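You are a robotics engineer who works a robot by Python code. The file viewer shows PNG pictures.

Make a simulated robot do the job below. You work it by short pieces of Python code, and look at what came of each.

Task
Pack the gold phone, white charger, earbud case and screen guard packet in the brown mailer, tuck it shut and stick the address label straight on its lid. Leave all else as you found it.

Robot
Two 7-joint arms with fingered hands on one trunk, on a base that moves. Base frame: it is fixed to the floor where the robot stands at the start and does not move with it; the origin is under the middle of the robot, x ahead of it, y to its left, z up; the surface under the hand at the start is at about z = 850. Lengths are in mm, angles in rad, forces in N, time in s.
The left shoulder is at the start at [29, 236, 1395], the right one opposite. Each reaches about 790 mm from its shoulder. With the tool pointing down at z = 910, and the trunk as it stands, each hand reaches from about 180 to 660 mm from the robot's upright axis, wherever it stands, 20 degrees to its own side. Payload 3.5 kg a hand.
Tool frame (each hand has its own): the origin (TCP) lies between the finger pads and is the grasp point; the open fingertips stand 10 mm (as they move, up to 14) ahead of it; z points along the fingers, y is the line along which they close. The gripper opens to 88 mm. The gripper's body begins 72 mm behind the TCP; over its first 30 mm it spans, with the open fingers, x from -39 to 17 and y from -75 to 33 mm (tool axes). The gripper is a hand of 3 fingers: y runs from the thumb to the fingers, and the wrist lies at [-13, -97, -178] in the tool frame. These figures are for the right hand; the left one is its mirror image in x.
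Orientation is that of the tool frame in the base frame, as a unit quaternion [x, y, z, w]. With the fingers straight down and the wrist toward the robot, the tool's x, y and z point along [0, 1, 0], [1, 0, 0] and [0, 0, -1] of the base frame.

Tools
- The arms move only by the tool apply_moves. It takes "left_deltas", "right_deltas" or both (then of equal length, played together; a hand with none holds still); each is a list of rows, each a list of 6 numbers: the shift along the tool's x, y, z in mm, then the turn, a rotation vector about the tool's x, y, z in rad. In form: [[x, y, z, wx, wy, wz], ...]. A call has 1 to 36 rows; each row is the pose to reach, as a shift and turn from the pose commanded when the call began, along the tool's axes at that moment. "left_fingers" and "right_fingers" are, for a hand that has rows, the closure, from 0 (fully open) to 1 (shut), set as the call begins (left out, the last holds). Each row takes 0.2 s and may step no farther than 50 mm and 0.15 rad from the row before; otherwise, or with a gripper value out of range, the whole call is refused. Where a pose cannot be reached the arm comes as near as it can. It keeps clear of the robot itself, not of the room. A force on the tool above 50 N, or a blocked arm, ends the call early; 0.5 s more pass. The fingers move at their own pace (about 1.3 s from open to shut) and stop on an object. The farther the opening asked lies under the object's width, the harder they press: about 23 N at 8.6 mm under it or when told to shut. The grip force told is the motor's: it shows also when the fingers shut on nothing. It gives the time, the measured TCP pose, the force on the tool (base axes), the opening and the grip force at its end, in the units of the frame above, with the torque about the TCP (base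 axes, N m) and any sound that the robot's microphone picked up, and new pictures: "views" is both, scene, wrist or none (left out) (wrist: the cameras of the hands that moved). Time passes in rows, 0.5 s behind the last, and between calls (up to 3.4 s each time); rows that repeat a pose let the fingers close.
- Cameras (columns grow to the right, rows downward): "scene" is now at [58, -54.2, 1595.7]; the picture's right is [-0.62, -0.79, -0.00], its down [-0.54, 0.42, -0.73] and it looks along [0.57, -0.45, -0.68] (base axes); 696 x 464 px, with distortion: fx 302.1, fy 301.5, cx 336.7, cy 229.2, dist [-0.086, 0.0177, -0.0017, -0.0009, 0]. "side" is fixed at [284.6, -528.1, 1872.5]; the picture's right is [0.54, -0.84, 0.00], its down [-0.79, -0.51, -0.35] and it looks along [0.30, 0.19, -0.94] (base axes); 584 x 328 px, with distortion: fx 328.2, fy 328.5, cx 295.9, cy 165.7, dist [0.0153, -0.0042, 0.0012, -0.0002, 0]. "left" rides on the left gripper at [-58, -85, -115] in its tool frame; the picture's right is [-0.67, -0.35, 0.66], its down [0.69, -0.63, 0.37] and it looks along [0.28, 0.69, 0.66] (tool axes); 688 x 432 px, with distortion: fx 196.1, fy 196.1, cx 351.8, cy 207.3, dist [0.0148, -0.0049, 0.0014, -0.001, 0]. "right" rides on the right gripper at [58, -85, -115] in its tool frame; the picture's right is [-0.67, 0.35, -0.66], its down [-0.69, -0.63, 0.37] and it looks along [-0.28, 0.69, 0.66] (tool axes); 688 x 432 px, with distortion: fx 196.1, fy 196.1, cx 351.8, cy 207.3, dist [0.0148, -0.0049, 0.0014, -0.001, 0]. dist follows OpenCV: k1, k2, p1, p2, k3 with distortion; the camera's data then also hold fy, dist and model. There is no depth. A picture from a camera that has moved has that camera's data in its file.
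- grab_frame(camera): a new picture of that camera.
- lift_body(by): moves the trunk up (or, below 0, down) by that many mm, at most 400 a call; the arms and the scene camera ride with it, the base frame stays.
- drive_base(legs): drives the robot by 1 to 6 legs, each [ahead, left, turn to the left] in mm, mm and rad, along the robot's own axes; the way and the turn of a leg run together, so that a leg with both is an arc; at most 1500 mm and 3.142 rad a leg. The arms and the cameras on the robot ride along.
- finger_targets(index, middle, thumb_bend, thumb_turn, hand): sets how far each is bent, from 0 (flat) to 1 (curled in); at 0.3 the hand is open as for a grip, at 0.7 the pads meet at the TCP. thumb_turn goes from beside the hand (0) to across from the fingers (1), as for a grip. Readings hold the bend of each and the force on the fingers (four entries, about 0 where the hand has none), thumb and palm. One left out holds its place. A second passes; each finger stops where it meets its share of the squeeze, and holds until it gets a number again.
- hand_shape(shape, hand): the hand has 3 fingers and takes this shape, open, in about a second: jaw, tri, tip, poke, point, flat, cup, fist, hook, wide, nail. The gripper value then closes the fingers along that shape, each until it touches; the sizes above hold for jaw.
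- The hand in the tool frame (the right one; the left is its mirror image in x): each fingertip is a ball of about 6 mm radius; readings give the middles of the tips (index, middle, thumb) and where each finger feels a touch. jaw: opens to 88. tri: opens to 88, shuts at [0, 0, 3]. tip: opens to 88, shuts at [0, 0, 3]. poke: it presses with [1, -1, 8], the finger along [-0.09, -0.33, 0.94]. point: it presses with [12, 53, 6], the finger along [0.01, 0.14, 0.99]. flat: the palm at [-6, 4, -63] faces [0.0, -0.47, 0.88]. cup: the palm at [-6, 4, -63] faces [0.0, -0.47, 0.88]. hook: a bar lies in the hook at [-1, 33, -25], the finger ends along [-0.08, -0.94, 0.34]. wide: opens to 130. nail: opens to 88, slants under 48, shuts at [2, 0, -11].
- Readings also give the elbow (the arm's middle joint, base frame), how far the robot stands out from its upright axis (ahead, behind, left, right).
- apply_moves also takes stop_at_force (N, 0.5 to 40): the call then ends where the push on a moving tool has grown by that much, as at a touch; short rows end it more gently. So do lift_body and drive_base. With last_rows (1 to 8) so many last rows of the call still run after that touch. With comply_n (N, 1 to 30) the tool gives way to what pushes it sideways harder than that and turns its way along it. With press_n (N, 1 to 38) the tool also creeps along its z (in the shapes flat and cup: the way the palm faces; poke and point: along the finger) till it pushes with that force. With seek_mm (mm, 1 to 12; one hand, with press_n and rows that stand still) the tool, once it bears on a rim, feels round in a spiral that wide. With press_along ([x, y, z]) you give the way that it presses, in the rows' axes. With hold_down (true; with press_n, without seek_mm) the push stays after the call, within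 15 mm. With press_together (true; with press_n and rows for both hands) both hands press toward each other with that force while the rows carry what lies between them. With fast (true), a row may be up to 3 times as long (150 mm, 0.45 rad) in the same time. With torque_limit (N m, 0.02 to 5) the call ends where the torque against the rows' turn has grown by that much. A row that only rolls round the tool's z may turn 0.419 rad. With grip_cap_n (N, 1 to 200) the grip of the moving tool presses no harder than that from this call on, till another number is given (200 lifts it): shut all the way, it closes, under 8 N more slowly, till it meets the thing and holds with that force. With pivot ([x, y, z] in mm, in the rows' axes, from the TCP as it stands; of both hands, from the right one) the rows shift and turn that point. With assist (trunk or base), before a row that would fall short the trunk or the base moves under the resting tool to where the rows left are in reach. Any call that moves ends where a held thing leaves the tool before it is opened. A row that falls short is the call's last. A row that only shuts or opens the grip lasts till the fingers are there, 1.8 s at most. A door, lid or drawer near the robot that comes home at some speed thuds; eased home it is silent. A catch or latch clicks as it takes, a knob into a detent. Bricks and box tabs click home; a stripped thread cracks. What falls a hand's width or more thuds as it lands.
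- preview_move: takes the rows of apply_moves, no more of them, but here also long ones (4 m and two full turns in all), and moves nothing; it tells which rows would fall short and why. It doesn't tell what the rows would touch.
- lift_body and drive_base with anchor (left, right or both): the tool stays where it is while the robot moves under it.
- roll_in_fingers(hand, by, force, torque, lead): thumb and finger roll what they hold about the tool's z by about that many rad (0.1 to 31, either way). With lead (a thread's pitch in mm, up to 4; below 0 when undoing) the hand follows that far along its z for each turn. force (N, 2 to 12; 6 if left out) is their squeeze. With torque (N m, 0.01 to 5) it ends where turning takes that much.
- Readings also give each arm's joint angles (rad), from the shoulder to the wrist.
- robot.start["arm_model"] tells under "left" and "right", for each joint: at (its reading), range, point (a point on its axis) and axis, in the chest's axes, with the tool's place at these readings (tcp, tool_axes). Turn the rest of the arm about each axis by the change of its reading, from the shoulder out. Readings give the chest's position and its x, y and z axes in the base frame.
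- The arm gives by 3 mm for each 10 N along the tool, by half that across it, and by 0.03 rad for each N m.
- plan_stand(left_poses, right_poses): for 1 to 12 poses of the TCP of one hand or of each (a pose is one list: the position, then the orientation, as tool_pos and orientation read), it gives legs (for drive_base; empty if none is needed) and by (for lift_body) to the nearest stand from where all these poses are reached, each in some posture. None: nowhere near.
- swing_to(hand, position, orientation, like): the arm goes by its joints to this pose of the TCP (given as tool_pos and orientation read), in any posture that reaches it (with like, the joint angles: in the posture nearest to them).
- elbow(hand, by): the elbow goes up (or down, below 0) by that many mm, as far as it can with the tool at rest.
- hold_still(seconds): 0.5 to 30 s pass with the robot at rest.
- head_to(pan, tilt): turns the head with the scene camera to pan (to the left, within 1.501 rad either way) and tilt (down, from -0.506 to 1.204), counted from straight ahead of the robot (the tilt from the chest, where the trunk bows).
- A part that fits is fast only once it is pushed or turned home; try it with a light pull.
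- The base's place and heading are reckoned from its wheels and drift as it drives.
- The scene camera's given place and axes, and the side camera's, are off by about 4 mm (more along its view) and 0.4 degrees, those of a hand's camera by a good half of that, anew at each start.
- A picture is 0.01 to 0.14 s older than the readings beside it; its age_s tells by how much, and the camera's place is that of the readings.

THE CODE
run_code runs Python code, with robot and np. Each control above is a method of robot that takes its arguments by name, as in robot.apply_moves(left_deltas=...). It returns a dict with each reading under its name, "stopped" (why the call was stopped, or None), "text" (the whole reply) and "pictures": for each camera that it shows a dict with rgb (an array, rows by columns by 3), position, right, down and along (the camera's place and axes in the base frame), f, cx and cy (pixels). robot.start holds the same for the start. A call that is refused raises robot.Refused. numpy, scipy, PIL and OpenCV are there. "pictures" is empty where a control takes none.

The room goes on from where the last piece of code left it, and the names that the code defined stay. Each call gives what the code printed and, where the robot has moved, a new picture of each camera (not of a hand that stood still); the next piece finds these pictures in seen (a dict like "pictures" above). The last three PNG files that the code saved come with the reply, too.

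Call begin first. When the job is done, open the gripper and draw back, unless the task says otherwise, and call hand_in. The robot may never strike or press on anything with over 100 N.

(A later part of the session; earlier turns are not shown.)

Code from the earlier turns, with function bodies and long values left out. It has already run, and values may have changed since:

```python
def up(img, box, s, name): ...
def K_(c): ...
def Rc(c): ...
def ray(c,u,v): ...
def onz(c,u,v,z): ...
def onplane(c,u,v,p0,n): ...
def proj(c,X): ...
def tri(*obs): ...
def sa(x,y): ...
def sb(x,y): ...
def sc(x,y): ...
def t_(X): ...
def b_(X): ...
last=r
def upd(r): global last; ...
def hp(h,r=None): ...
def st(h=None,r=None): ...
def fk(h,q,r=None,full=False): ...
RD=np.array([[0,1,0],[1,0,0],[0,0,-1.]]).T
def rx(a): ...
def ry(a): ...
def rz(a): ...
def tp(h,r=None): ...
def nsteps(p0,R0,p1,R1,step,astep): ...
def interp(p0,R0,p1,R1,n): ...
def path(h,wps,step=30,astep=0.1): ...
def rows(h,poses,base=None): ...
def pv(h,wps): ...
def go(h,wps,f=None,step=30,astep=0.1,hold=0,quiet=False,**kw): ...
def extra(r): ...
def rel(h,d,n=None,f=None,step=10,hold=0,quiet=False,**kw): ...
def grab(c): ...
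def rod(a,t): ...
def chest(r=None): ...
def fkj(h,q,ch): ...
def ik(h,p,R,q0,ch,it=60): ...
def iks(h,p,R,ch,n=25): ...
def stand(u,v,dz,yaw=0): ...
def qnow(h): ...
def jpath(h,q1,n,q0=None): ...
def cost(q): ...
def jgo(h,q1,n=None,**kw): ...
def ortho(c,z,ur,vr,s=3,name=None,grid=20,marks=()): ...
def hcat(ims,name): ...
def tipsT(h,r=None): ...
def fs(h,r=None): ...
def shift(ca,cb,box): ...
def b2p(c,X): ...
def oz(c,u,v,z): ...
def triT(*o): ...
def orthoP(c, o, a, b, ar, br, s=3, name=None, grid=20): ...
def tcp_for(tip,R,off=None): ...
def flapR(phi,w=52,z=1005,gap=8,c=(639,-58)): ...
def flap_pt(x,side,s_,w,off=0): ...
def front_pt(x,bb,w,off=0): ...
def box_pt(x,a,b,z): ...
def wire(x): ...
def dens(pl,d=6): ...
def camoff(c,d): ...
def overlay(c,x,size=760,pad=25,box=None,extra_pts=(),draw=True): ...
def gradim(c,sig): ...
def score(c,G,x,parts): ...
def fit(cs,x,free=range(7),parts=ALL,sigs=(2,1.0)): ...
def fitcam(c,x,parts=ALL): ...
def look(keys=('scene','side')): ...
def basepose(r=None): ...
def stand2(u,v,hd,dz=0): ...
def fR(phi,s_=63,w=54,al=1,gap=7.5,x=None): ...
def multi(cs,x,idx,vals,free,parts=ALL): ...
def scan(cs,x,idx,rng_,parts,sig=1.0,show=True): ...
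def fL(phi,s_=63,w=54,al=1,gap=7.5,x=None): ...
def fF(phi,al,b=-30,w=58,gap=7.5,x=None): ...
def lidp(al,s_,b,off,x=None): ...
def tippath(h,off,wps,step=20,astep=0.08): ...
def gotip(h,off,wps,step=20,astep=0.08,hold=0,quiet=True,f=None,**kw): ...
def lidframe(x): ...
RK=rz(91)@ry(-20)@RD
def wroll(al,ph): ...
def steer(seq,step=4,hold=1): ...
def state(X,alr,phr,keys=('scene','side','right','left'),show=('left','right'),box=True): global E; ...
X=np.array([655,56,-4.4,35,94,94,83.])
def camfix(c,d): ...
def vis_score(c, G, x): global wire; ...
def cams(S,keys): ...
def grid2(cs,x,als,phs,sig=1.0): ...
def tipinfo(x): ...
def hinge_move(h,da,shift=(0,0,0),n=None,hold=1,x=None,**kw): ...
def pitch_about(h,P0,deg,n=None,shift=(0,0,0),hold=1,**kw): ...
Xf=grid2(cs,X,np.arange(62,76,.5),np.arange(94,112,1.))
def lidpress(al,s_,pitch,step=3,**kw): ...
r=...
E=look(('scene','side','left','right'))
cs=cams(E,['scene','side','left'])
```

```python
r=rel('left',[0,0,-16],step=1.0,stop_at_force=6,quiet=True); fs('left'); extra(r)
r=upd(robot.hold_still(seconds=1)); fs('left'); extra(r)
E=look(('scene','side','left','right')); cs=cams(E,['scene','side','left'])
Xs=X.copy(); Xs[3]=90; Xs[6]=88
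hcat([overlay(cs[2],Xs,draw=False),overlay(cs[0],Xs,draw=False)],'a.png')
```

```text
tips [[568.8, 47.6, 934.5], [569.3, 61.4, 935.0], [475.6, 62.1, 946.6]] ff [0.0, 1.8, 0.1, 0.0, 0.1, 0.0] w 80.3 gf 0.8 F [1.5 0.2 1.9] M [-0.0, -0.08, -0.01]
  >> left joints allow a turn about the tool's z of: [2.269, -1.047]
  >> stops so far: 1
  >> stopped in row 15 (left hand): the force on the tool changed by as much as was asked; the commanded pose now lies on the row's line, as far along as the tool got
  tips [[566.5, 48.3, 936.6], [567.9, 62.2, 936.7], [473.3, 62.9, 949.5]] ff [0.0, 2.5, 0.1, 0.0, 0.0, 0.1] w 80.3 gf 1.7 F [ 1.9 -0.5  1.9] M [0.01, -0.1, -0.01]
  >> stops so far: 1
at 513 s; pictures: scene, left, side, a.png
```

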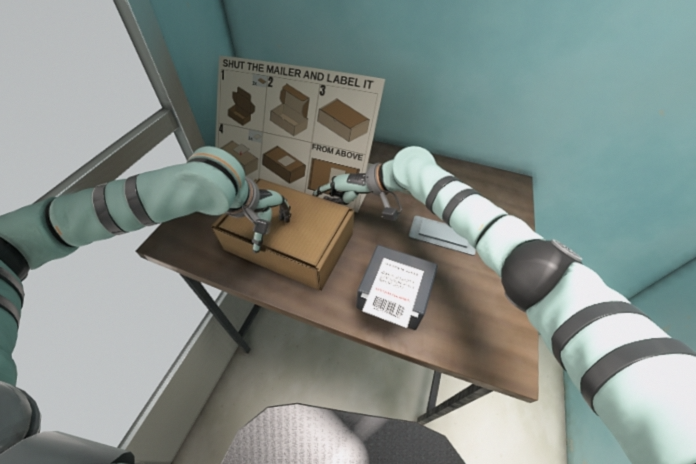

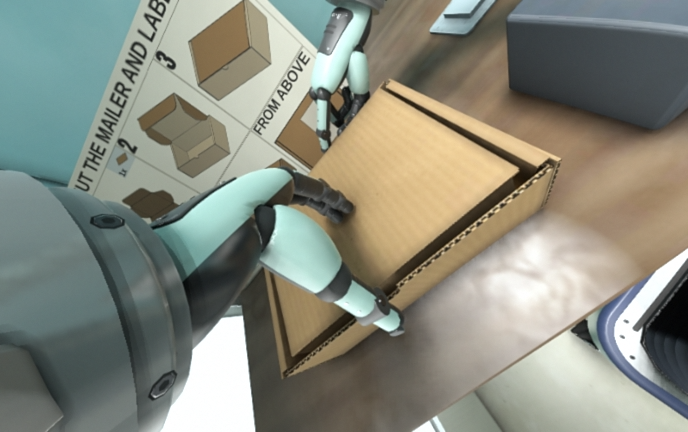

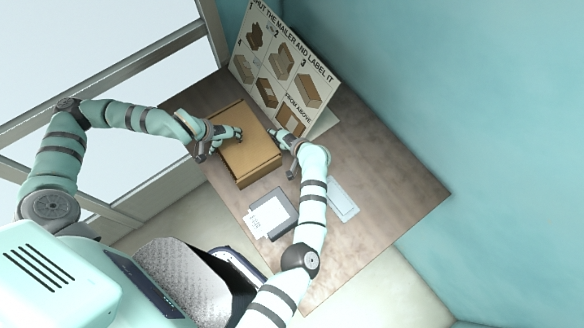

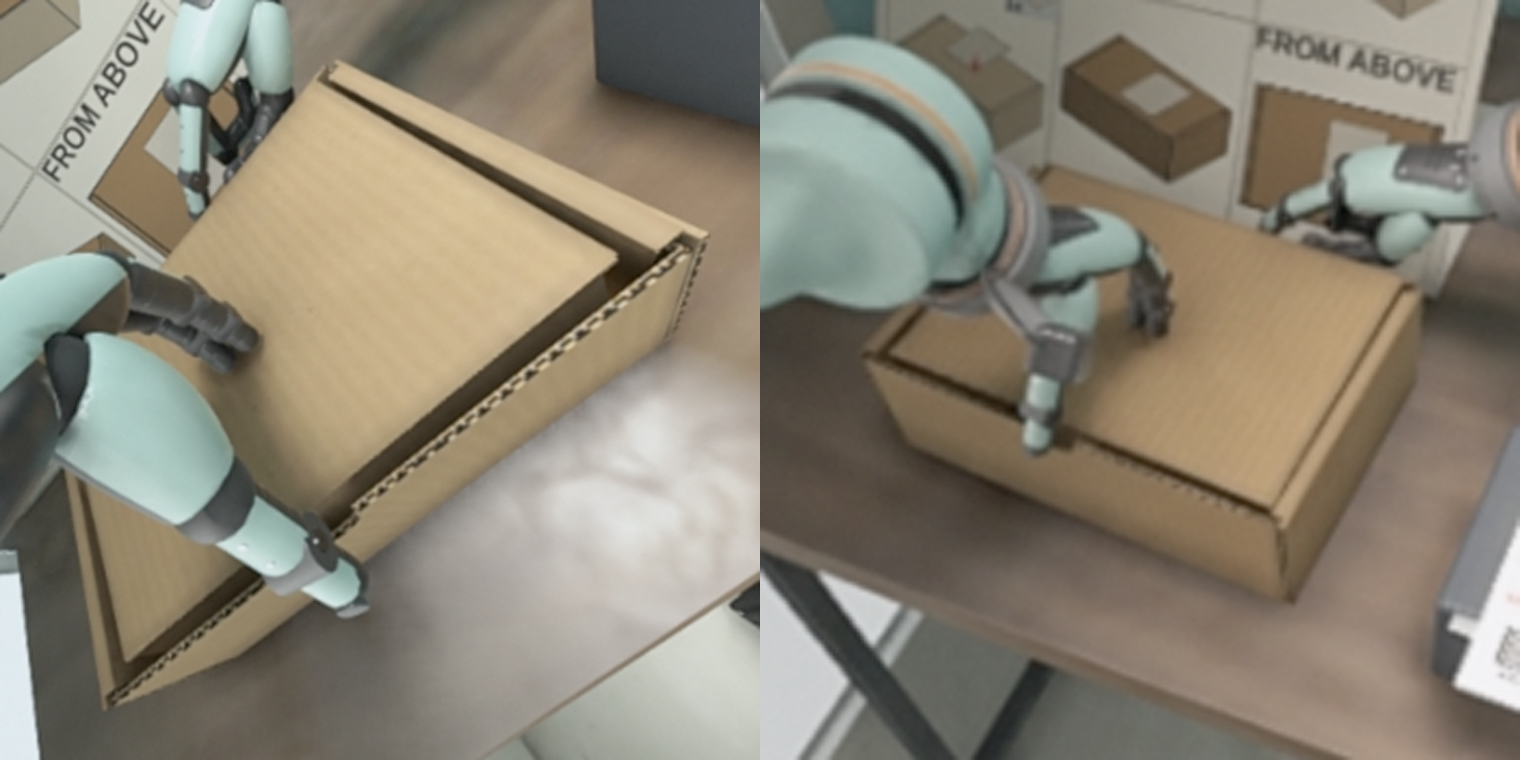

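```python
r=robot.hold_still(seconds=1.0); upd(r)
print(r['text'][:3000])
import inspect
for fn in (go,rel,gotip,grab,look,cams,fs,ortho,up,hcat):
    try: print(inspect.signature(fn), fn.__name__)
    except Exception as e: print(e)
```

```text
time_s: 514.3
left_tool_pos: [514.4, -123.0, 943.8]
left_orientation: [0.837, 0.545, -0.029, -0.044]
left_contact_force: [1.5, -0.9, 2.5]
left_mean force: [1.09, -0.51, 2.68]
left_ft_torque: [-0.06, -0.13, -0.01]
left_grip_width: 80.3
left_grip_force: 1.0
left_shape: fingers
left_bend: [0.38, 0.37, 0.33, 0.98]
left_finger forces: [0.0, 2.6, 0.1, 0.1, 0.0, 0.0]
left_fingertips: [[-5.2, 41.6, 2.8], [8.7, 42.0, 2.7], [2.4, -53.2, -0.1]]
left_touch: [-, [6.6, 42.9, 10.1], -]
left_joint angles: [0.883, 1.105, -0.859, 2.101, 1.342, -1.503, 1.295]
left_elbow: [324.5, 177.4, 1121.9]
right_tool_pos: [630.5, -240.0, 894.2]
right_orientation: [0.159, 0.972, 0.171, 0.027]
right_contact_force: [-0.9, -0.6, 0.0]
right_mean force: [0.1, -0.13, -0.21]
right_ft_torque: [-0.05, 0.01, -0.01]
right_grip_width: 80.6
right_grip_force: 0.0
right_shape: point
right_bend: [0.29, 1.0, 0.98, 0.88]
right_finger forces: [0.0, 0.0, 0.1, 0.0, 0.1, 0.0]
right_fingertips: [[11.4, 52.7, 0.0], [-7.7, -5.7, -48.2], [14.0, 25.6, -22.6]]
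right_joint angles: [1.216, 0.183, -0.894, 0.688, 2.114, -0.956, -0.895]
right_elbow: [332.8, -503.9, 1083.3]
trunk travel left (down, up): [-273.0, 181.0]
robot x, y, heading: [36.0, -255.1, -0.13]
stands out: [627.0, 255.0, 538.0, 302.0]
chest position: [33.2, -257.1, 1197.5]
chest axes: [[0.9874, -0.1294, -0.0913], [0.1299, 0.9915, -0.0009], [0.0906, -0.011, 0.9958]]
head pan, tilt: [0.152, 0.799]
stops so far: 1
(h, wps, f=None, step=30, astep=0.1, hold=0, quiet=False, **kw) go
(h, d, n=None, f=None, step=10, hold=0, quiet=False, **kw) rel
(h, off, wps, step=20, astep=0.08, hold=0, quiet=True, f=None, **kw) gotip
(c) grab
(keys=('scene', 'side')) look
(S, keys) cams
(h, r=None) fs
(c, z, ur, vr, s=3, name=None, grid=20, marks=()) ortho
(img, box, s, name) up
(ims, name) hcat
at 514 s; pictures: scene, side
```

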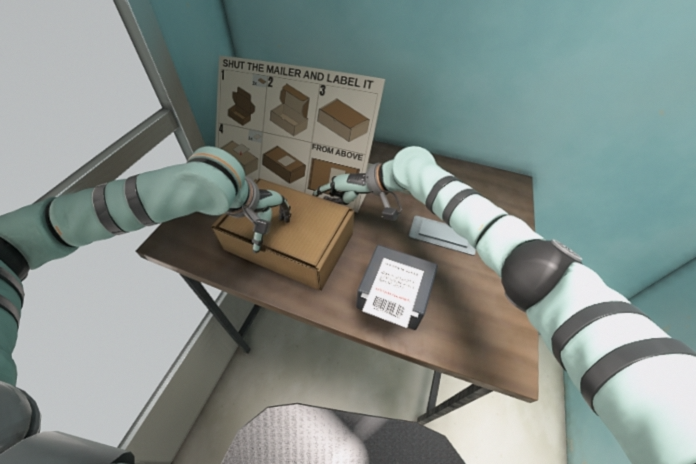

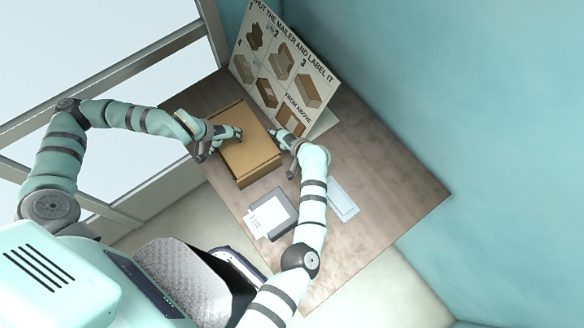

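```python
E=look(('scene','side','left','right'))
print(type(E), list(E.keys()) if hasattr(E,'keys') else E)
up(E['scene']['rgb'],(200,40,400,300),4,'sc.png')
from PIL import Image
Image.fromarray(E['left']['rgb']).resize((1376,864),Image.LANCZOS).save('l.png')
Image.fromarray(E['right']['rgb']).resize((1376,864),Image.LANCZOS).save('r.png')
```

```text
<class 'dict'> ['scene', 'side', 'left', 'right']
at 514 s; pictures: sc.png, l.png, r.png
```

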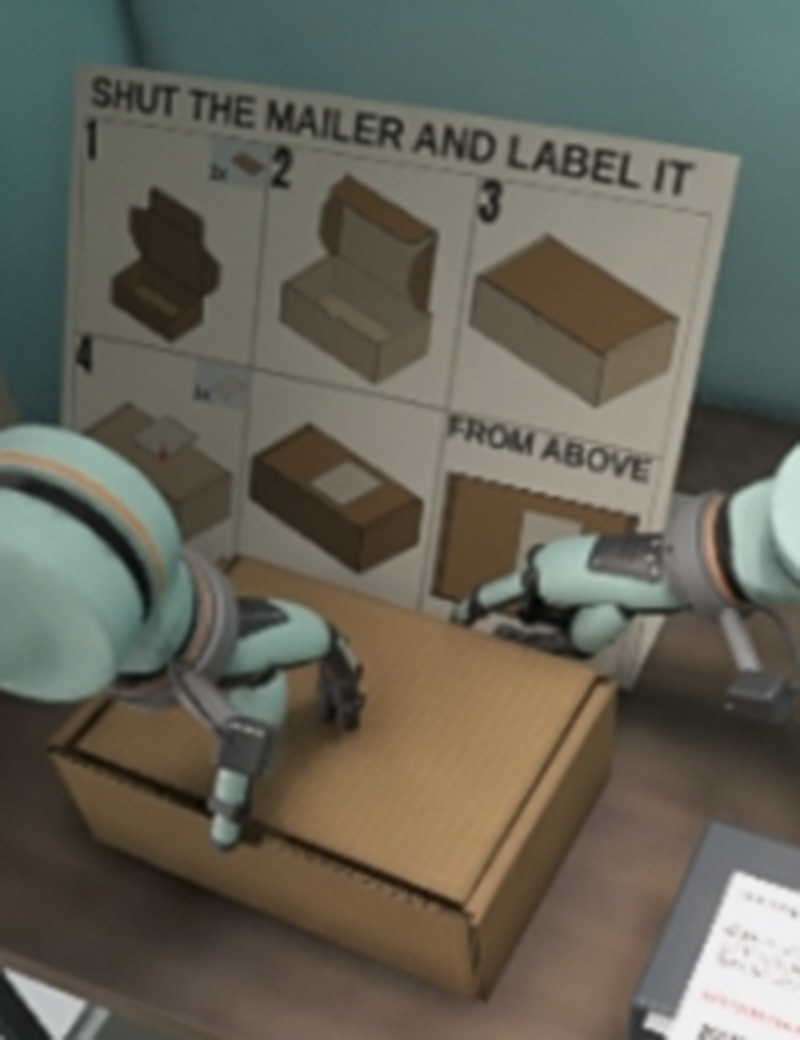

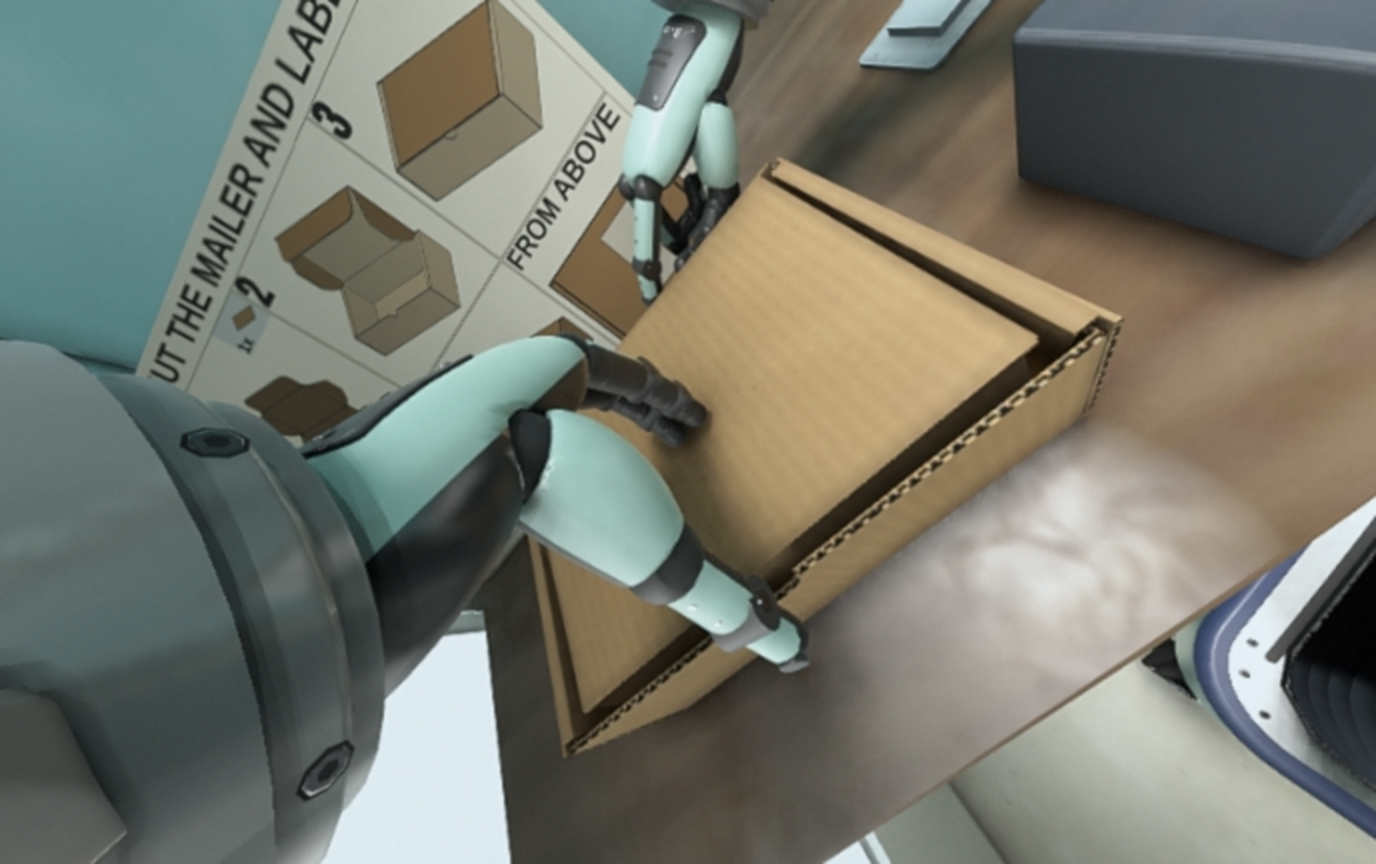

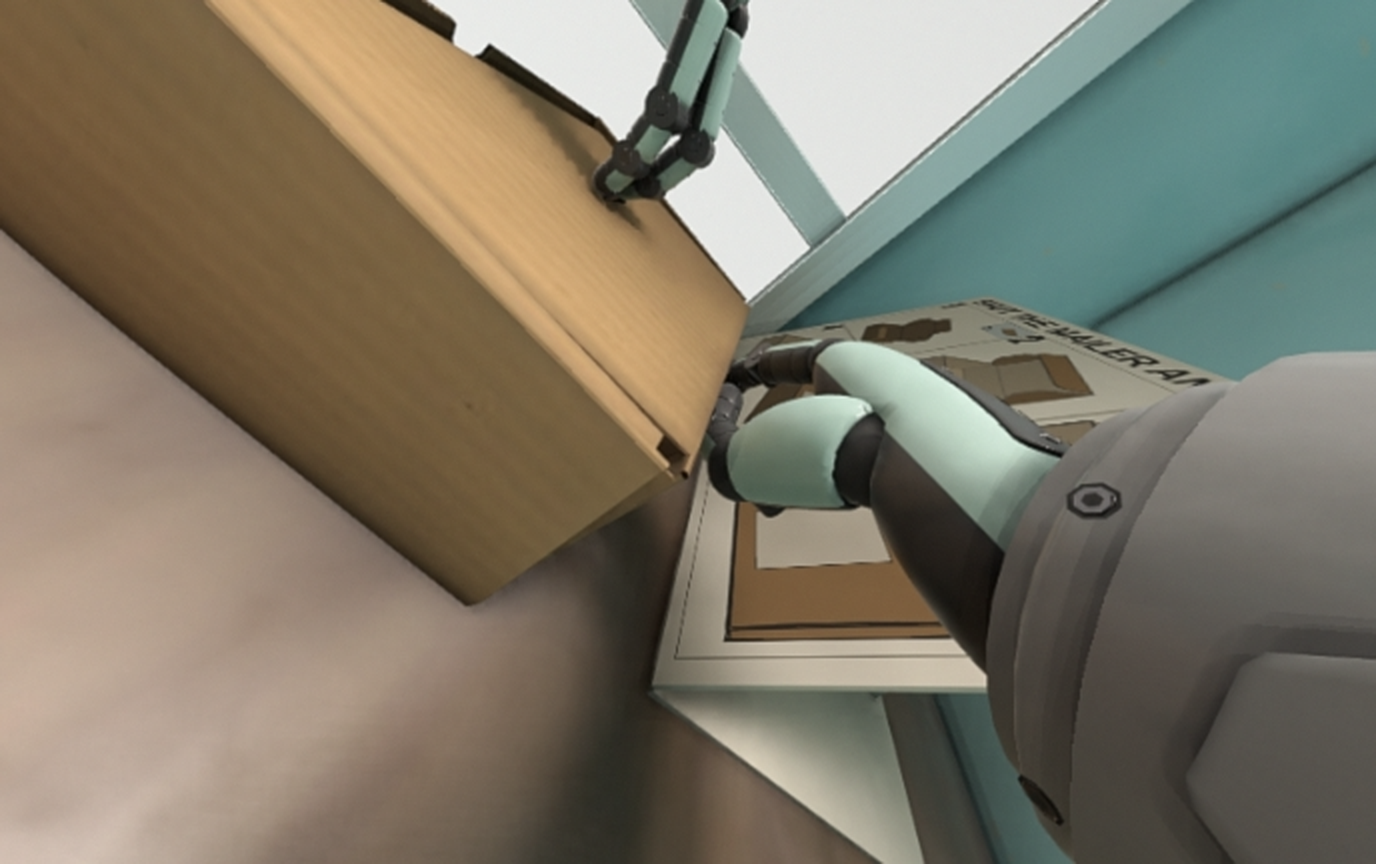

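```python
E0=E
for i in range(3):
    r=rel('left',[0,0,2.5],n=3,hold=2,quiet=True); fs('left')
r=rel('left',[0,0,8],n=4,hold=3,quiet=True); fs('left')
E=look(('scene','side','left','right'))
Image.fromarray(E['left']['rgb']).resize((1376,864),Image.LANCZOS).save('l.png')
Image.fromarray(E['right']['rgb']).resize((1376,864),Image.LANCZOS).save('r.png')
```

```text
tips [[567.8, 47.8, 936.8], [568.1, 62.1, 936.2], [474.7, 62.3, 950.2]] ff [0.1, 0.0, 0.1, 0.0, 0.1, 0.0] w 80.3 gf 0.1 F [-0.4 -0.3 -0.8] M [0.03, -0.01, -0.01]
  tips [[569.2, 47.2, 938.4], [569.5, 61.5, 937.8], [476.1, 61.8, 951.8]] ff [0.1, 0.1, 0.0, 0.1, 0.0, 0.1] w 80.5 gf 0.0 F [0.2 0.1 0.2] M [0.01, -0.01, 0.01]
  tips [[568.0, 48.0, 941.9], [568.3, 62.3, 941.3], [475.0, 62.5, 955.3]] ff [0.0, 0.0, 0.0, 0.0, 0.0, 0.1] w 80.5 gf 0.1 F [ 0.5  0.3 -0.6] M [-0.01, 0.02, 0.02]
  tips [[568.3, 46.9, 949.6], [568.6, 61.2, 949.0], [475.3, 61.5, 963.0]] ff [0.1, 0.0, 0.1, 0.0, 0.0, 0.0] w 80.5 gf 0.0 F [ 0.6  0.2 -0.7] M [0.01, 0.03, 0.01]
at 520 s; pictures: scene, left, side, l.png, r.png
```

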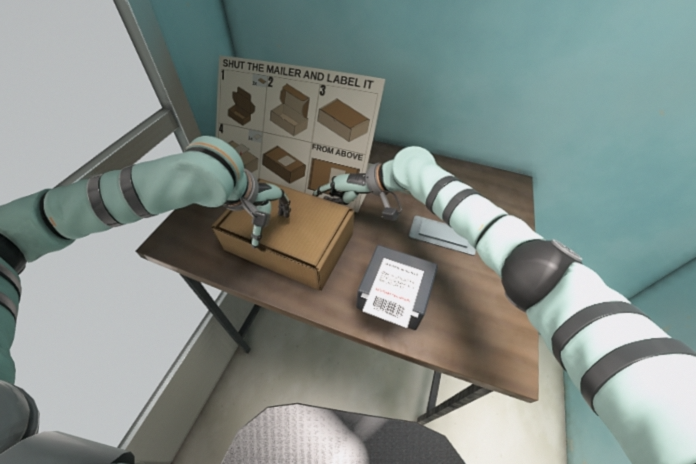

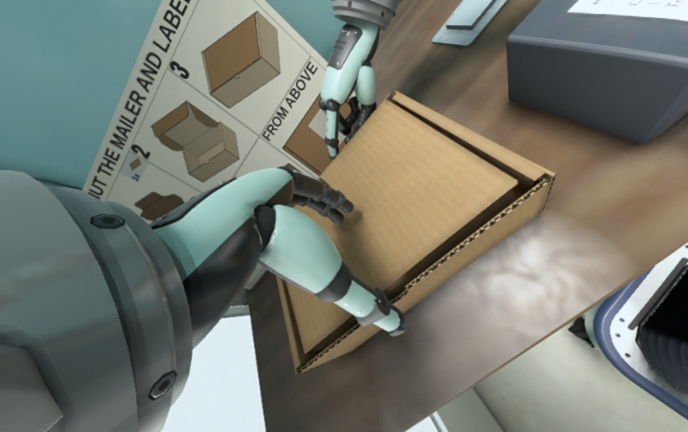

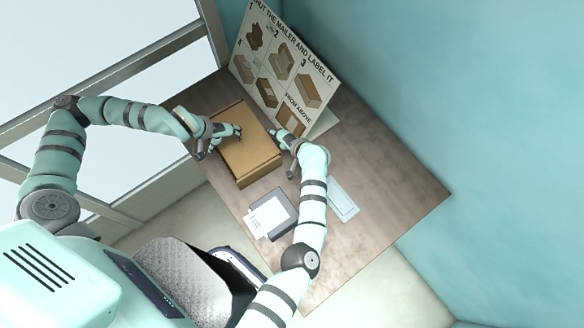

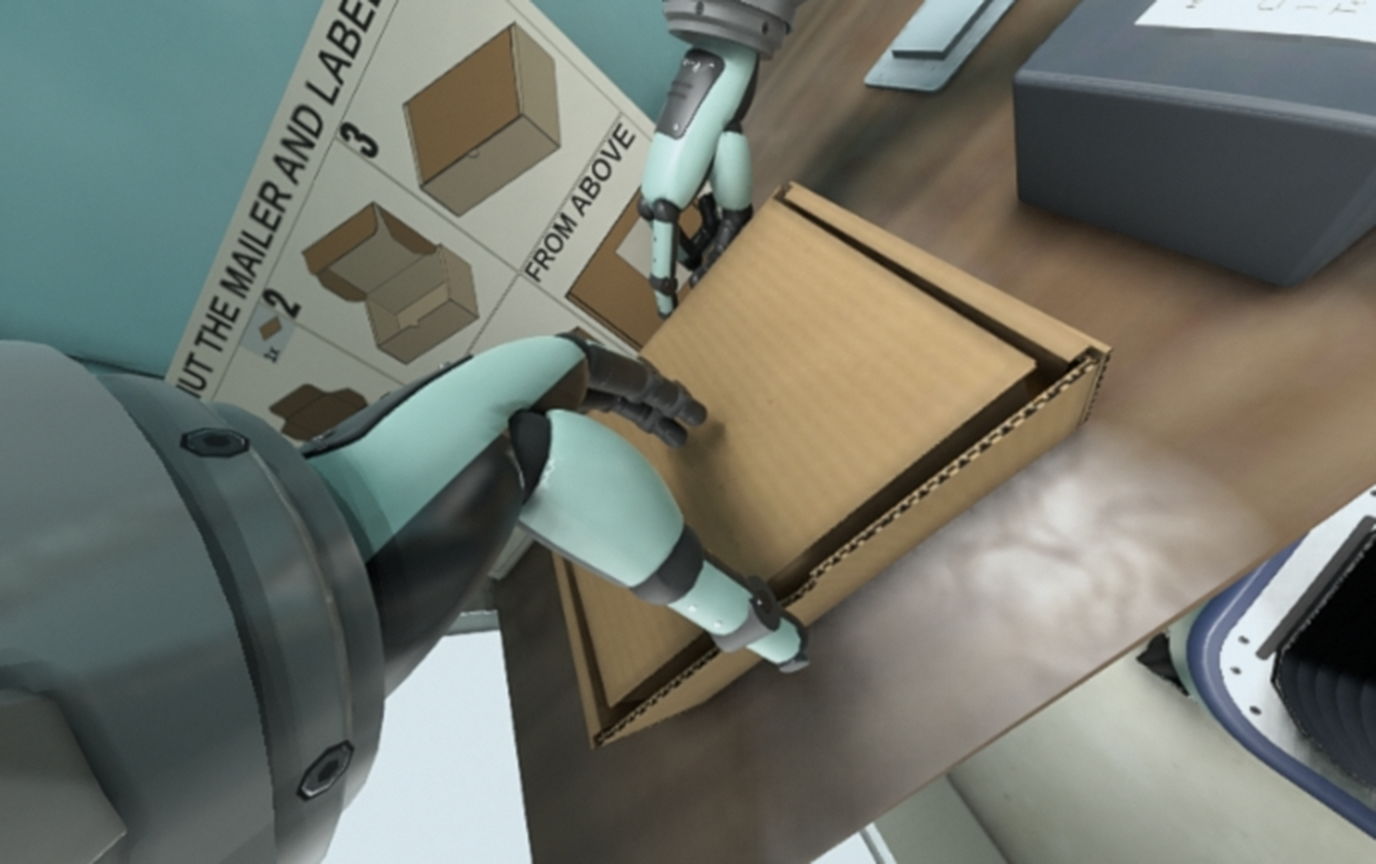

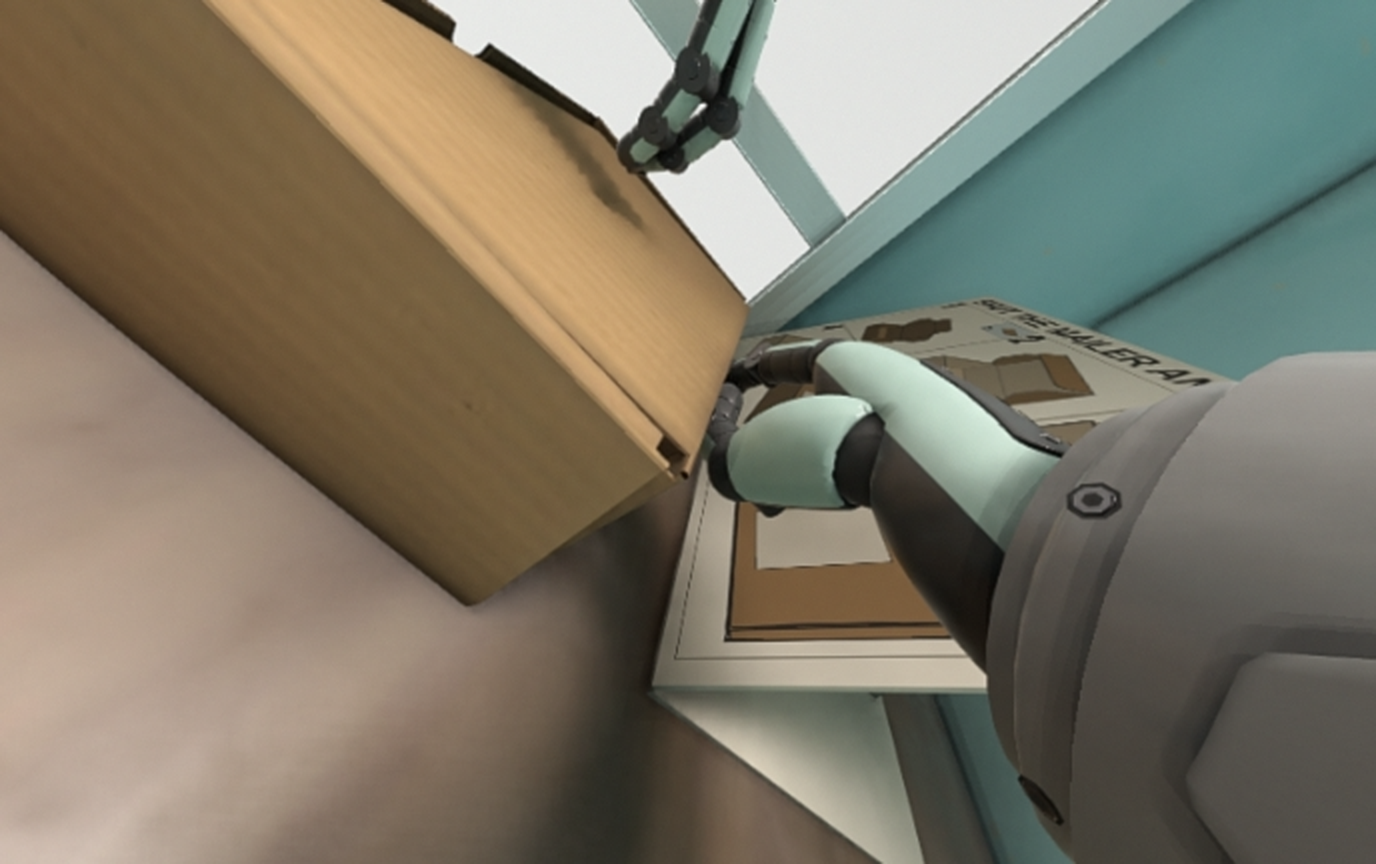

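```python
off=np.array([11.4,52.7,0.0])
print(tipsT('right'))
r=gotip('right',off,[((676,34,916),RK,6),((680,34,928),RK,10),((680,-60,962),RK,20),((670,-130,1020),RK,25),((600,-148,1128),RK,30)],stop_at_force=8) 
print(r['stopped']); fs('right')
r=rel('left',[-20,0,70],step=20,quiet=True); fs('left'); print(t_(last['left_elbow']), t_(last['right_elbow']))
```

```text
[[662.3  34.9 912.2]
 [682.7 -36.1 937.6]
 [660.3   1.6 924.2]]
None
  tips [[599.5, -148.5, 1129.1], [620.0, -219.5, 1154.5], [597.6, -181.7, 1141.1]] ff [0.1, 0.1, 0.0, 0.1, 0.0, 0.0] w 80.6 gf 0.1 F [-0.1  0.7  0.3] M [0.02, 0.04, 0.03]
  tips [[547.1, 46.5, 1020.1], [547.4, 60.8, 1019.5], [454.1, 61.0, 1033.5]] ff [0.1, 0.0, 0.0, 0.0, 0.0, 0.1] w 80.5 gf 0.2 F [-0.7 -0.2  0.4] M [0.02, -0.0, -0.01]
[ 242.9  286.6 1179.3] [ 487.3 -592.3 1176.6]
at 536 s; pictures: scene, right, left, side
```

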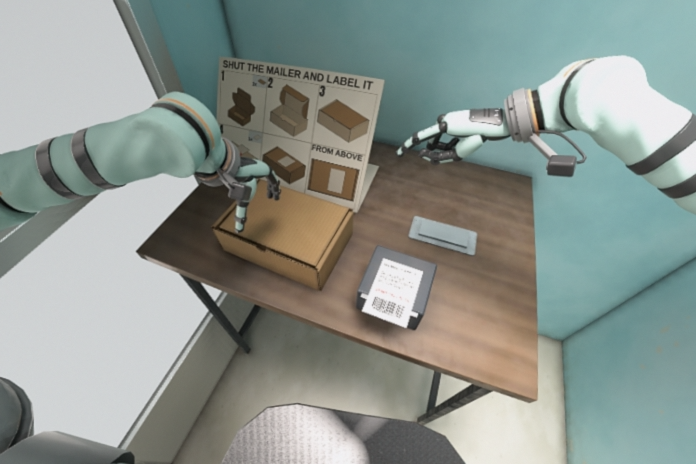

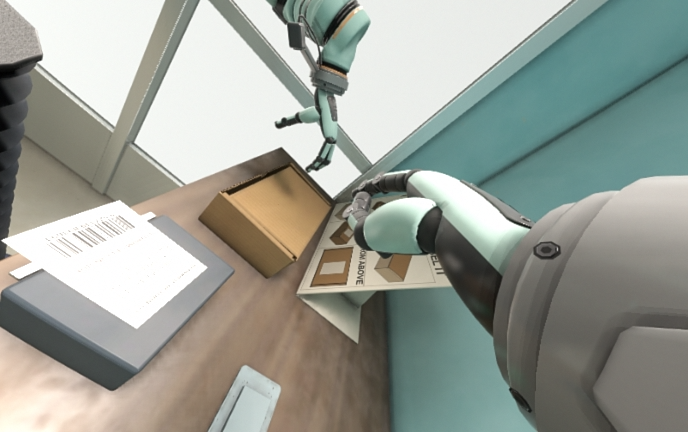

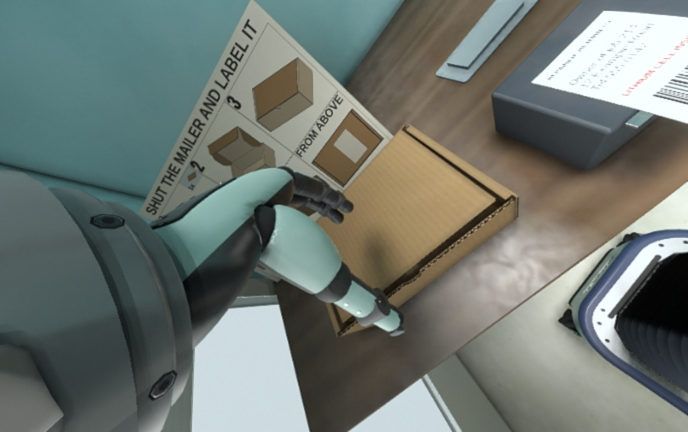

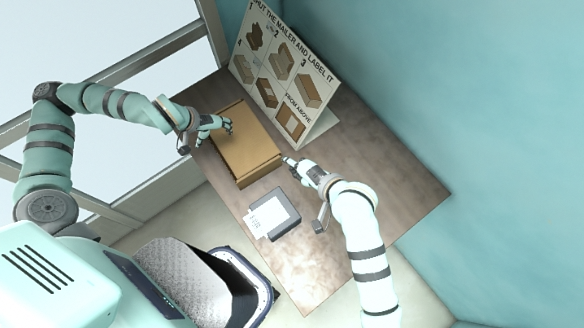

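```python
E=look(('scene','side','left','right'))
cs=cams(E,('scene','side','left','right'))
print(type(cs))
import inspect
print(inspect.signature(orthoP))
up(E['left']['rgb'],(295,85,405,200),8,'l.png')
up(E['right']['rgb'],(0,180,250,400),4,'r.png')
up(E['scene']['rgb'],(345,235,450,340),8,'sc.png')
```

```text
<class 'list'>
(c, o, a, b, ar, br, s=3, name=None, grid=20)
at 536 s; pictures: l.png, r.png, sc.png
```

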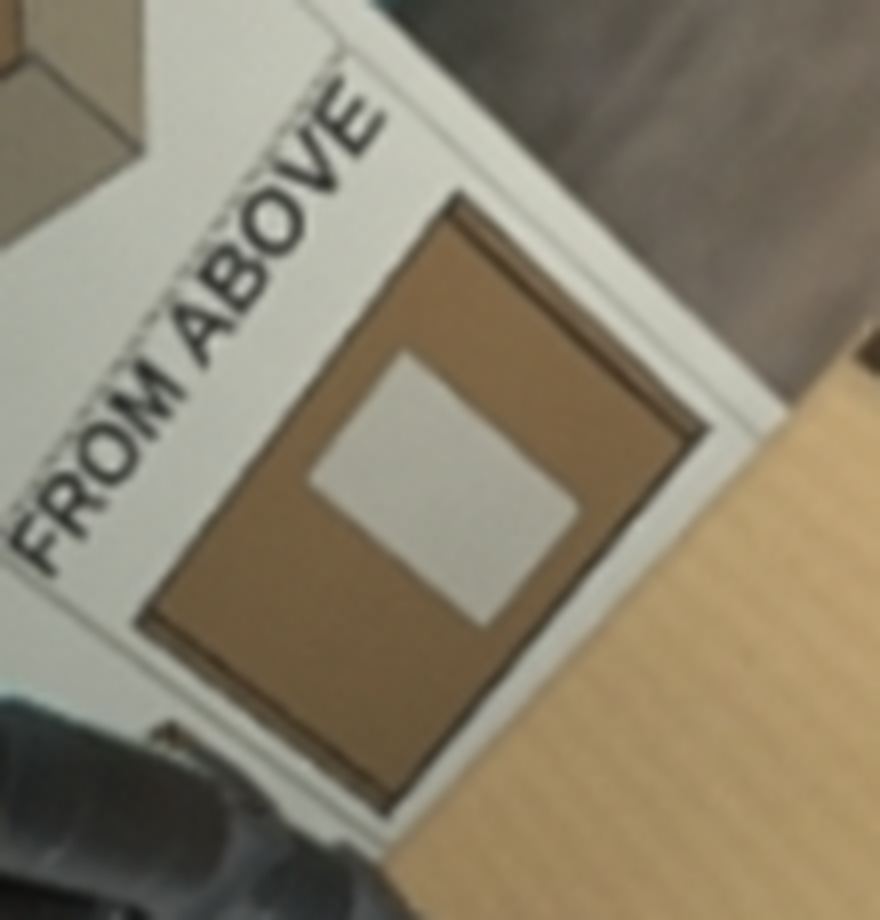

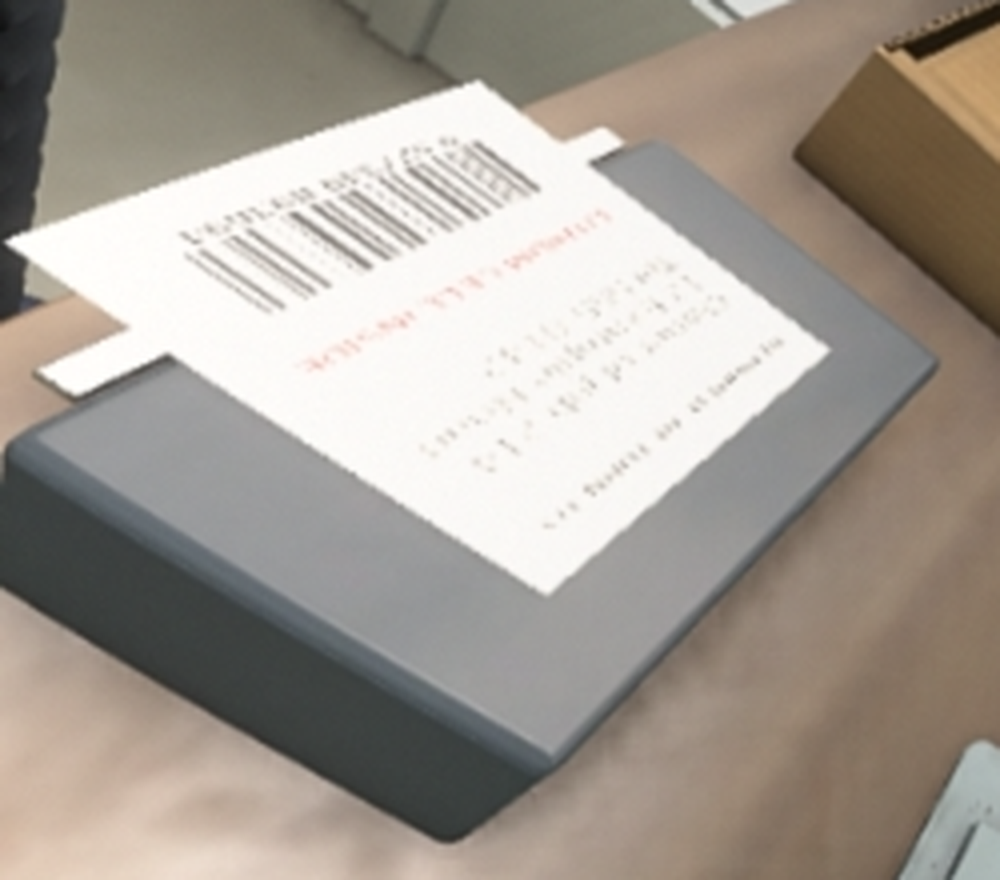

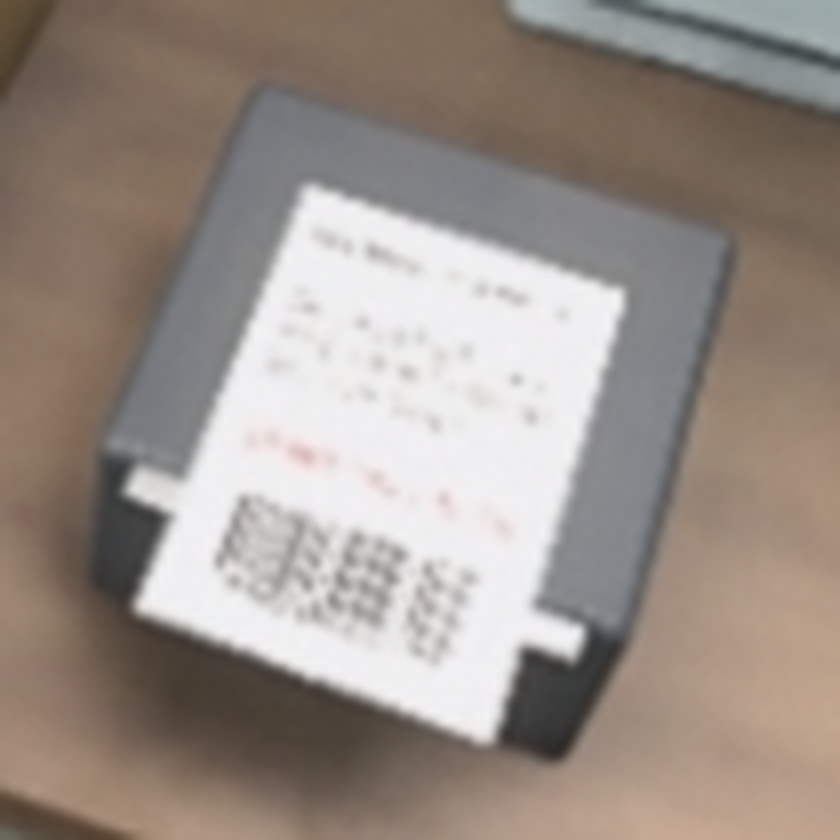

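```python
import cv2
src=np.float32([(135,622),(458,188),(710,428),(388,818)])
dst=np.float32([(0,125),(0,-125),(162.4,-125),(162.4,125)])
H=cv2.getPerspectiveTransform(src,dst)
lab=np.float32([(307,480),(405,350),(580,508),(485,628)])[None]
P=cv2.perspectiveTransform(lab,H)[0]; print(P.round(1), P.mean(0))
cS,cD,cL,cR=cs
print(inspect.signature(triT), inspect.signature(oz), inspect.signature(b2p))
pr=np.array([(483,80),(5,243),(547,596),(830,350)])/4+np.array([0,180])-0.5+0.0
ps=np.array([(133,610),(493,744),(626,293),(306,183)])/8+np.array([345,235])-0.5
print(pr,ps)
for z in (920,925,930):
    print(z,[np.round(oz(cR,*p,z),1) for p in pr])
    print(z,[np.round(oz(cS,*p,z),1) for p in ps])
```

```text
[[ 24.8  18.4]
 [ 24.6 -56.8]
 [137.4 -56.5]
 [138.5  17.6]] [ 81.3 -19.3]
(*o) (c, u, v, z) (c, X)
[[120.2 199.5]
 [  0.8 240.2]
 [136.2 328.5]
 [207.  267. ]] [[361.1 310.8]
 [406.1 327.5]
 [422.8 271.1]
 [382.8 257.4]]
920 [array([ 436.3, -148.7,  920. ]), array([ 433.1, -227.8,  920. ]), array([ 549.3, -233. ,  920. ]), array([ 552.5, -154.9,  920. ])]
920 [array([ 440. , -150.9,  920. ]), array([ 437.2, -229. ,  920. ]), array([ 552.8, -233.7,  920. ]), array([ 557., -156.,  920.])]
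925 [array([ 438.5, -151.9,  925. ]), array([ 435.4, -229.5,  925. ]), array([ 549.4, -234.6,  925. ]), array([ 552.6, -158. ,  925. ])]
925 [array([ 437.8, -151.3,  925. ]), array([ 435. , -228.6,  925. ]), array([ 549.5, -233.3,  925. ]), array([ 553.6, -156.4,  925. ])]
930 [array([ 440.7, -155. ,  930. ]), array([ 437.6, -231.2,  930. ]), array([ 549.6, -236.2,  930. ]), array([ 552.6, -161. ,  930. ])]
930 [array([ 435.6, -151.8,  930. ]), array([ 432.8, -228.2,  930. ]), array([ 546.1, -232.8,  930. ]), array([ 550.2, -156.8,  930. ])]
at 536 s; pictures: none, as the robot has not moved
```

```python
print(basepose(), chest())
```

```text
(array([ 119.5, -228.2,    0. ]), np.float64(12.1515486632993)) (array([ 117.7, -231.1, 1198.3]), array([[ 1. , -0.2,  0.1],
       [ 0.2,  1. ,  0. ],
       [-0.1, -0. ,  1. ]]))
at 536 s; pictures: none, as the robot has not moved
```

```python
RB=np.array([[0,1,0],[0,0,1],[1,0,0]],float).T   # thumb below
RA=np.array([[0,-1,0],[0,0,-1],[1,0,0]],float).T  # thumb above
def Rl(yaw,tilt): return rz(yaw)@ry(tilt)   # ry(+) tips the far end down
print(ry(20)@np.array([1,0,0]))
pick=np.array([448,-191,925.]); 
cen=box_pt(X,-80,-19.3,932); print(X,cen)
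def place(t,yaw=-4.4): 
    far=cen+rz(yaw)@np.array([57,0,0]); return far-Rl(yaw,t)@np.array([103,0,0])
print(place(20))
import itertools
def summ(h,p,R,ch):
    s=iks(h,p,R,ch,14)
    if not s: return 'none'
    s.sort(key=lambda a:-a[2]); q,ps,m=s[0]
    return f"n{len(s)} m{m:.2f} q{np.round(q,1)} el{np.round(ps[3])} wr{np.round(ps[5])}"
for stand in [(119.5,-228,12,0),(0,-228,12,0),(0,-200,35,0)]:
    ch=stand2(*stand); print('STAND',stand)
    for h in ('left','right'):
        for nm,R0 in (('below',RB),('above',RA)):
            for psi in ((0,-25) if h=='left' else (0,35)):
                print(h,nm,psi,'\n   ',summ(h,pick,Rl(-2.6,0)@rz(psi)@R0,ch),'\n   ',summ(h,place(20),Rl(-4.4,20)@rz(psi)@R0,ch))
```

```text
[ 0.9  0.  -0.3]
[655.   56.   -4.4  35.   94.   94.   83. ] [573.8  42.9 932. ]
[534.1  45.9 967.2]
STAND (119.5, -228, 12, 0)
left below 0 
    n5 m0.68 q[ 0.2  0.3 -1.3  1.6  0.6  1.5 -1.6] el[148.  78. 902.] wr[ 271. -170.  828.] 
    n9 m0.46 q[-0.1  0.2 -0.2  2.1 -0.5  0.1  0.6] el[ 50.  72. 904.] wr[335.  74. 937.]
left below -25 
    n9 m0.59 q[ 0.9  0.4 -2.   1.7  0.8  2.1 -1.6] el[ 314.  132. 1000.] wr[296. -97. 828.] 
    n11 m0.63 q[-0.   0.5 -0.1  1.9 -0.7  0.5  1.1] el[ 74. 147. 925.] wr[362. 146. 929.]
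left above 0 
    n7 m0.32 q[ 1.9 -0.  -2.1  2.2  1.2 -2.   0.2] el[ 421.  -59. 1224.] wr[ 270. -196. 1022.] 
    n9 m0.24 q[ 0.4  0.3 -0.2  2.3  1.2 -2.3 -2. ] el[200. 116. 925.] wr[ 400.   44. 1119.]
left above -25 
    n6 m0.17 q[ 0.3  0.4 -1.1  2.3  2.6  1.5  0.2] el[163. 118. 916.] wr[ 285. -120. 1022.] 
    n10 m0.37 q[ 0.4  0.6 -0.1  2.1  1.6 -2.  -2.5] el[184. 194. 963.] wr[ 416.  119. 1115.]
right below 0 
    n8 m0.55 q[ 0.1  0.1 -1.2  1.6  0.4  1.9 -2. ] el[ 218. -470.  894.] wr[ 270. -196.  828.] 
    none
right below 35 
    n9 m0.73 q[ 0.1  0.5 -1.1  1.8  0.5  1.3 -1.2] el[ 233. -562.  914.] wr[ 305. -297.  828.] 
    n9 m0.34 q[ 1.  -0.1 -1.5  1.3  1.5  1.8 -1.7] el[ 408. -327. 1000.] wr[363. -54. 923.]
right above 0 
    n9 m0.32 q[ 1.9 -0.1 -2.1  2.1  1.7 -2.   0.6] el[ 446. -239. 1239.] wr[ 271. -170. 1022.] 
    n5 m0.14 q[ 1.8 -0.3 -1.5  0.9 -2.6  1.8  1.3] el[ 413. -210. 1188.] wr[ 401.   69. 1119.]
right above 35 
    n4 m0.10 q[ 0.1  0.4 -1.   2.4  0.1 -1.7 -1.9] el[ 245. -535.  907.] wr[ 291. -276. 1022.] 
    n7 m0.49 q[ 1.4  0.1 -1.3  1.5  1.1 -1.6 -1.1] el[ 482. -317. 1119.] wr[ 417.  -37. 1111.]
STAND (0, -228, 12, 0)
left below 0 
    n10 m0.55 q[ 0.5  0.2 -1.2  1.3  0.7  1.5 -1.4] el[107.  48. 918.] wr[ 271. -170.  828.] 
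    n8 m0.69 q[ 0.3  0.5 -0.5  1.7 -1.6 -0.4  2.3] el[ 63. 166. 944.] wr[335.  74. 937.]
left below -25 
    n10 m0.72 q[ 0.5  0.3 -1.1  1.4  0.6  1.2 -0.8] el[112.  98. 931.] wr[296. -97. 828.] 
    n12 m1.03 q[ 0.6  0.8 -0.8  1.5  0.7  0.6  0.1] el[  99.  230. 1010.] wr[362. 146. 929.]
left above 0 
    n7 m0.60 q[ 0.8  0.3 -1.2  1.9  0.5 -1.8 -1.3] el[204.  82. 987.] wr[ 270. -195. 1022.] 
    n7 m0.71 q[ 0.7  0.5 -0.4  1.8  1.1 -1.9 -2.1] el[168. 157. 992.] wr[ 400.   44. 1119.]
left above -25 
    n8 m0.51 q[ 0.4  0.2 -0.8  2.   0.5 -1.4 -2.4] el[103.  80. 922.] wr[ 284. -120. 1022.] 
    n12 m0.43 q[ 1.8  1.  -2.1  1.7 -1.1  0.3 -0.1] el[ 213.  221. 1291.] wr[ 416.  119. 1115.]
right below 0 
    n5 m0.60 q[ 0.4  0.2 -1.1  1.4  0.7  1.9 -1.9] el[ 194. -460.  912.] wr[ 270. -196.  828.] 
    none
right below 35 
    n11 m0.86 q[ 0.8  0.6 -1.7  1.6  0.9  2.  -1.5] el[ 318. -523. 1005.] wr[ 305. -297.  828.] 
    n9 m0.36 q[ 1.1 -0.  -1.5  0.9  1.7  1.5 -1.2] el[ 317. -313. 1040.] wr[363. -54. 924.]
right above 0 
    n12 m0.55 q[ 1.3  0.4 -1.7  2.   1.2 -2.3 -0.1] el[ 390. -415. 1115.] wr[ 271. -170. 1022.] 
    none
right above 35 
    n8 m0.32 q[ 0.3  0.3 -0.7  2.2  0.3 -1.5 -2.2] el[ 176. -515.  913.] wr[ 291. -276. 1022.] 
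    n7 m0.55 q[ 1.6  0.2 -1.5  1.2  1.3 -1.  -1.5] el[ 375. -313. 1180.] wr[ 417.  -37. 1111.]
STAND (0, -200, 35, 0)
left below 0 
    n8 m0.15 q[ 0.8 -0.2 -1.6  0.9 -1.2 -1.6  2.9] el[101.  13. 970.] wr[ 271. -170.  828.] 
    n11 m0.77 q[ 1.2  0.4 -1.6  1.3  1.6  1.1 -0.9] el[ 121.  201. 1079.] wr[335.  74. 937.]
left below -25 
    n12 m0.27 q[ 0.7 -0.1 -1.3  0.9  0.3  1.2 -0.5] el[ 75.  39. 950.] wr[296. -97. 828.] 
    n8 m0.76 q[ 1.1  0.4 -1.4  1.   0.8  0.9  0.1] el[ 110.  197. 1058.] wr[362. 146. 929.]
left above 0 
    n9 m0.29 q[ 1.5 -0.1 -1.7  1.5  0.7 -1.4 -1. ] el[ 199.   64. 1124.] wr[ 270. -196. 1022.] 
    n4 m0.72 q[ 1.8  0.4 -1.8  1.3 -1.9  0.7  0.7] el[ 176.  170. 1248.] wr[ 399.   44. 1119.]
left above -25 
    n4 m0.52 q[ 1.4  0.1 -1.6  1.6  0.5 -0.9 -1.6] el[ 174.  133. 1103.] wr[ 285. -120. 1022.] 
    n9 m0.77 q[ 1.3  0.4 -1.1  1.2 -2.   1.2 -0.4] el[ 141.  202. 1122.] wr[ 416.  119. 1115.]
right below 0 
    n4 m0.53 q[ 0.1  0.5 -0.9  1.7 -1.2 -2.1  2.5] el[ 246. -467.  919.] wr[ 270. -196.  828.] 
    n10 m0.56 q[ 0.9  0.2 -1.1  1.2 -0.3 -2.3  2.4] el[ 351. -233.  991.] wr[333.  49. 937.]
right below 35 
    n10 m0.69 q[-0.3  0.3 -0.3  1.8  0.2  1.1 -0.7] el[ 125. -500.  923.] wr[ 305. -297.  828.] 
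    n11 m0.71 q[ 0.5  0.3 -0.8  1.6 -1.1 -1.3  2.3] el[ 330. -339.  940.] wr[363. -54. 923.]
right above 0 
    n10 m0.20 q[-0.1  0.1 -0.5  2.3  1.7  2.   0.2] el[ 158. -402.  895.] wr[ 271. -170. 1022.] 
    n9 m0.54 q[ 1.9  0.4 -2.   1.4 -2.1  1.4  1.7] el[ 411. -171. 1277.] wr[ 401.   69. 1119.]
right above 35 
    n6 m0.02 q[-0.3  0.3 -0.3  2.5  2.6  1.4  0.1] el[ 147. -503.  922.] wr[ 291. -276. 1022.] 
    n8 m0.73 q[ 0.9  0.6 -0.8  1.8  1.  -1.7 -1.4] el[ 436. -317. 1049.] wr[ 417.  -37. 1111.]
at 536 s; pictures: none, as the robot has not moved
```

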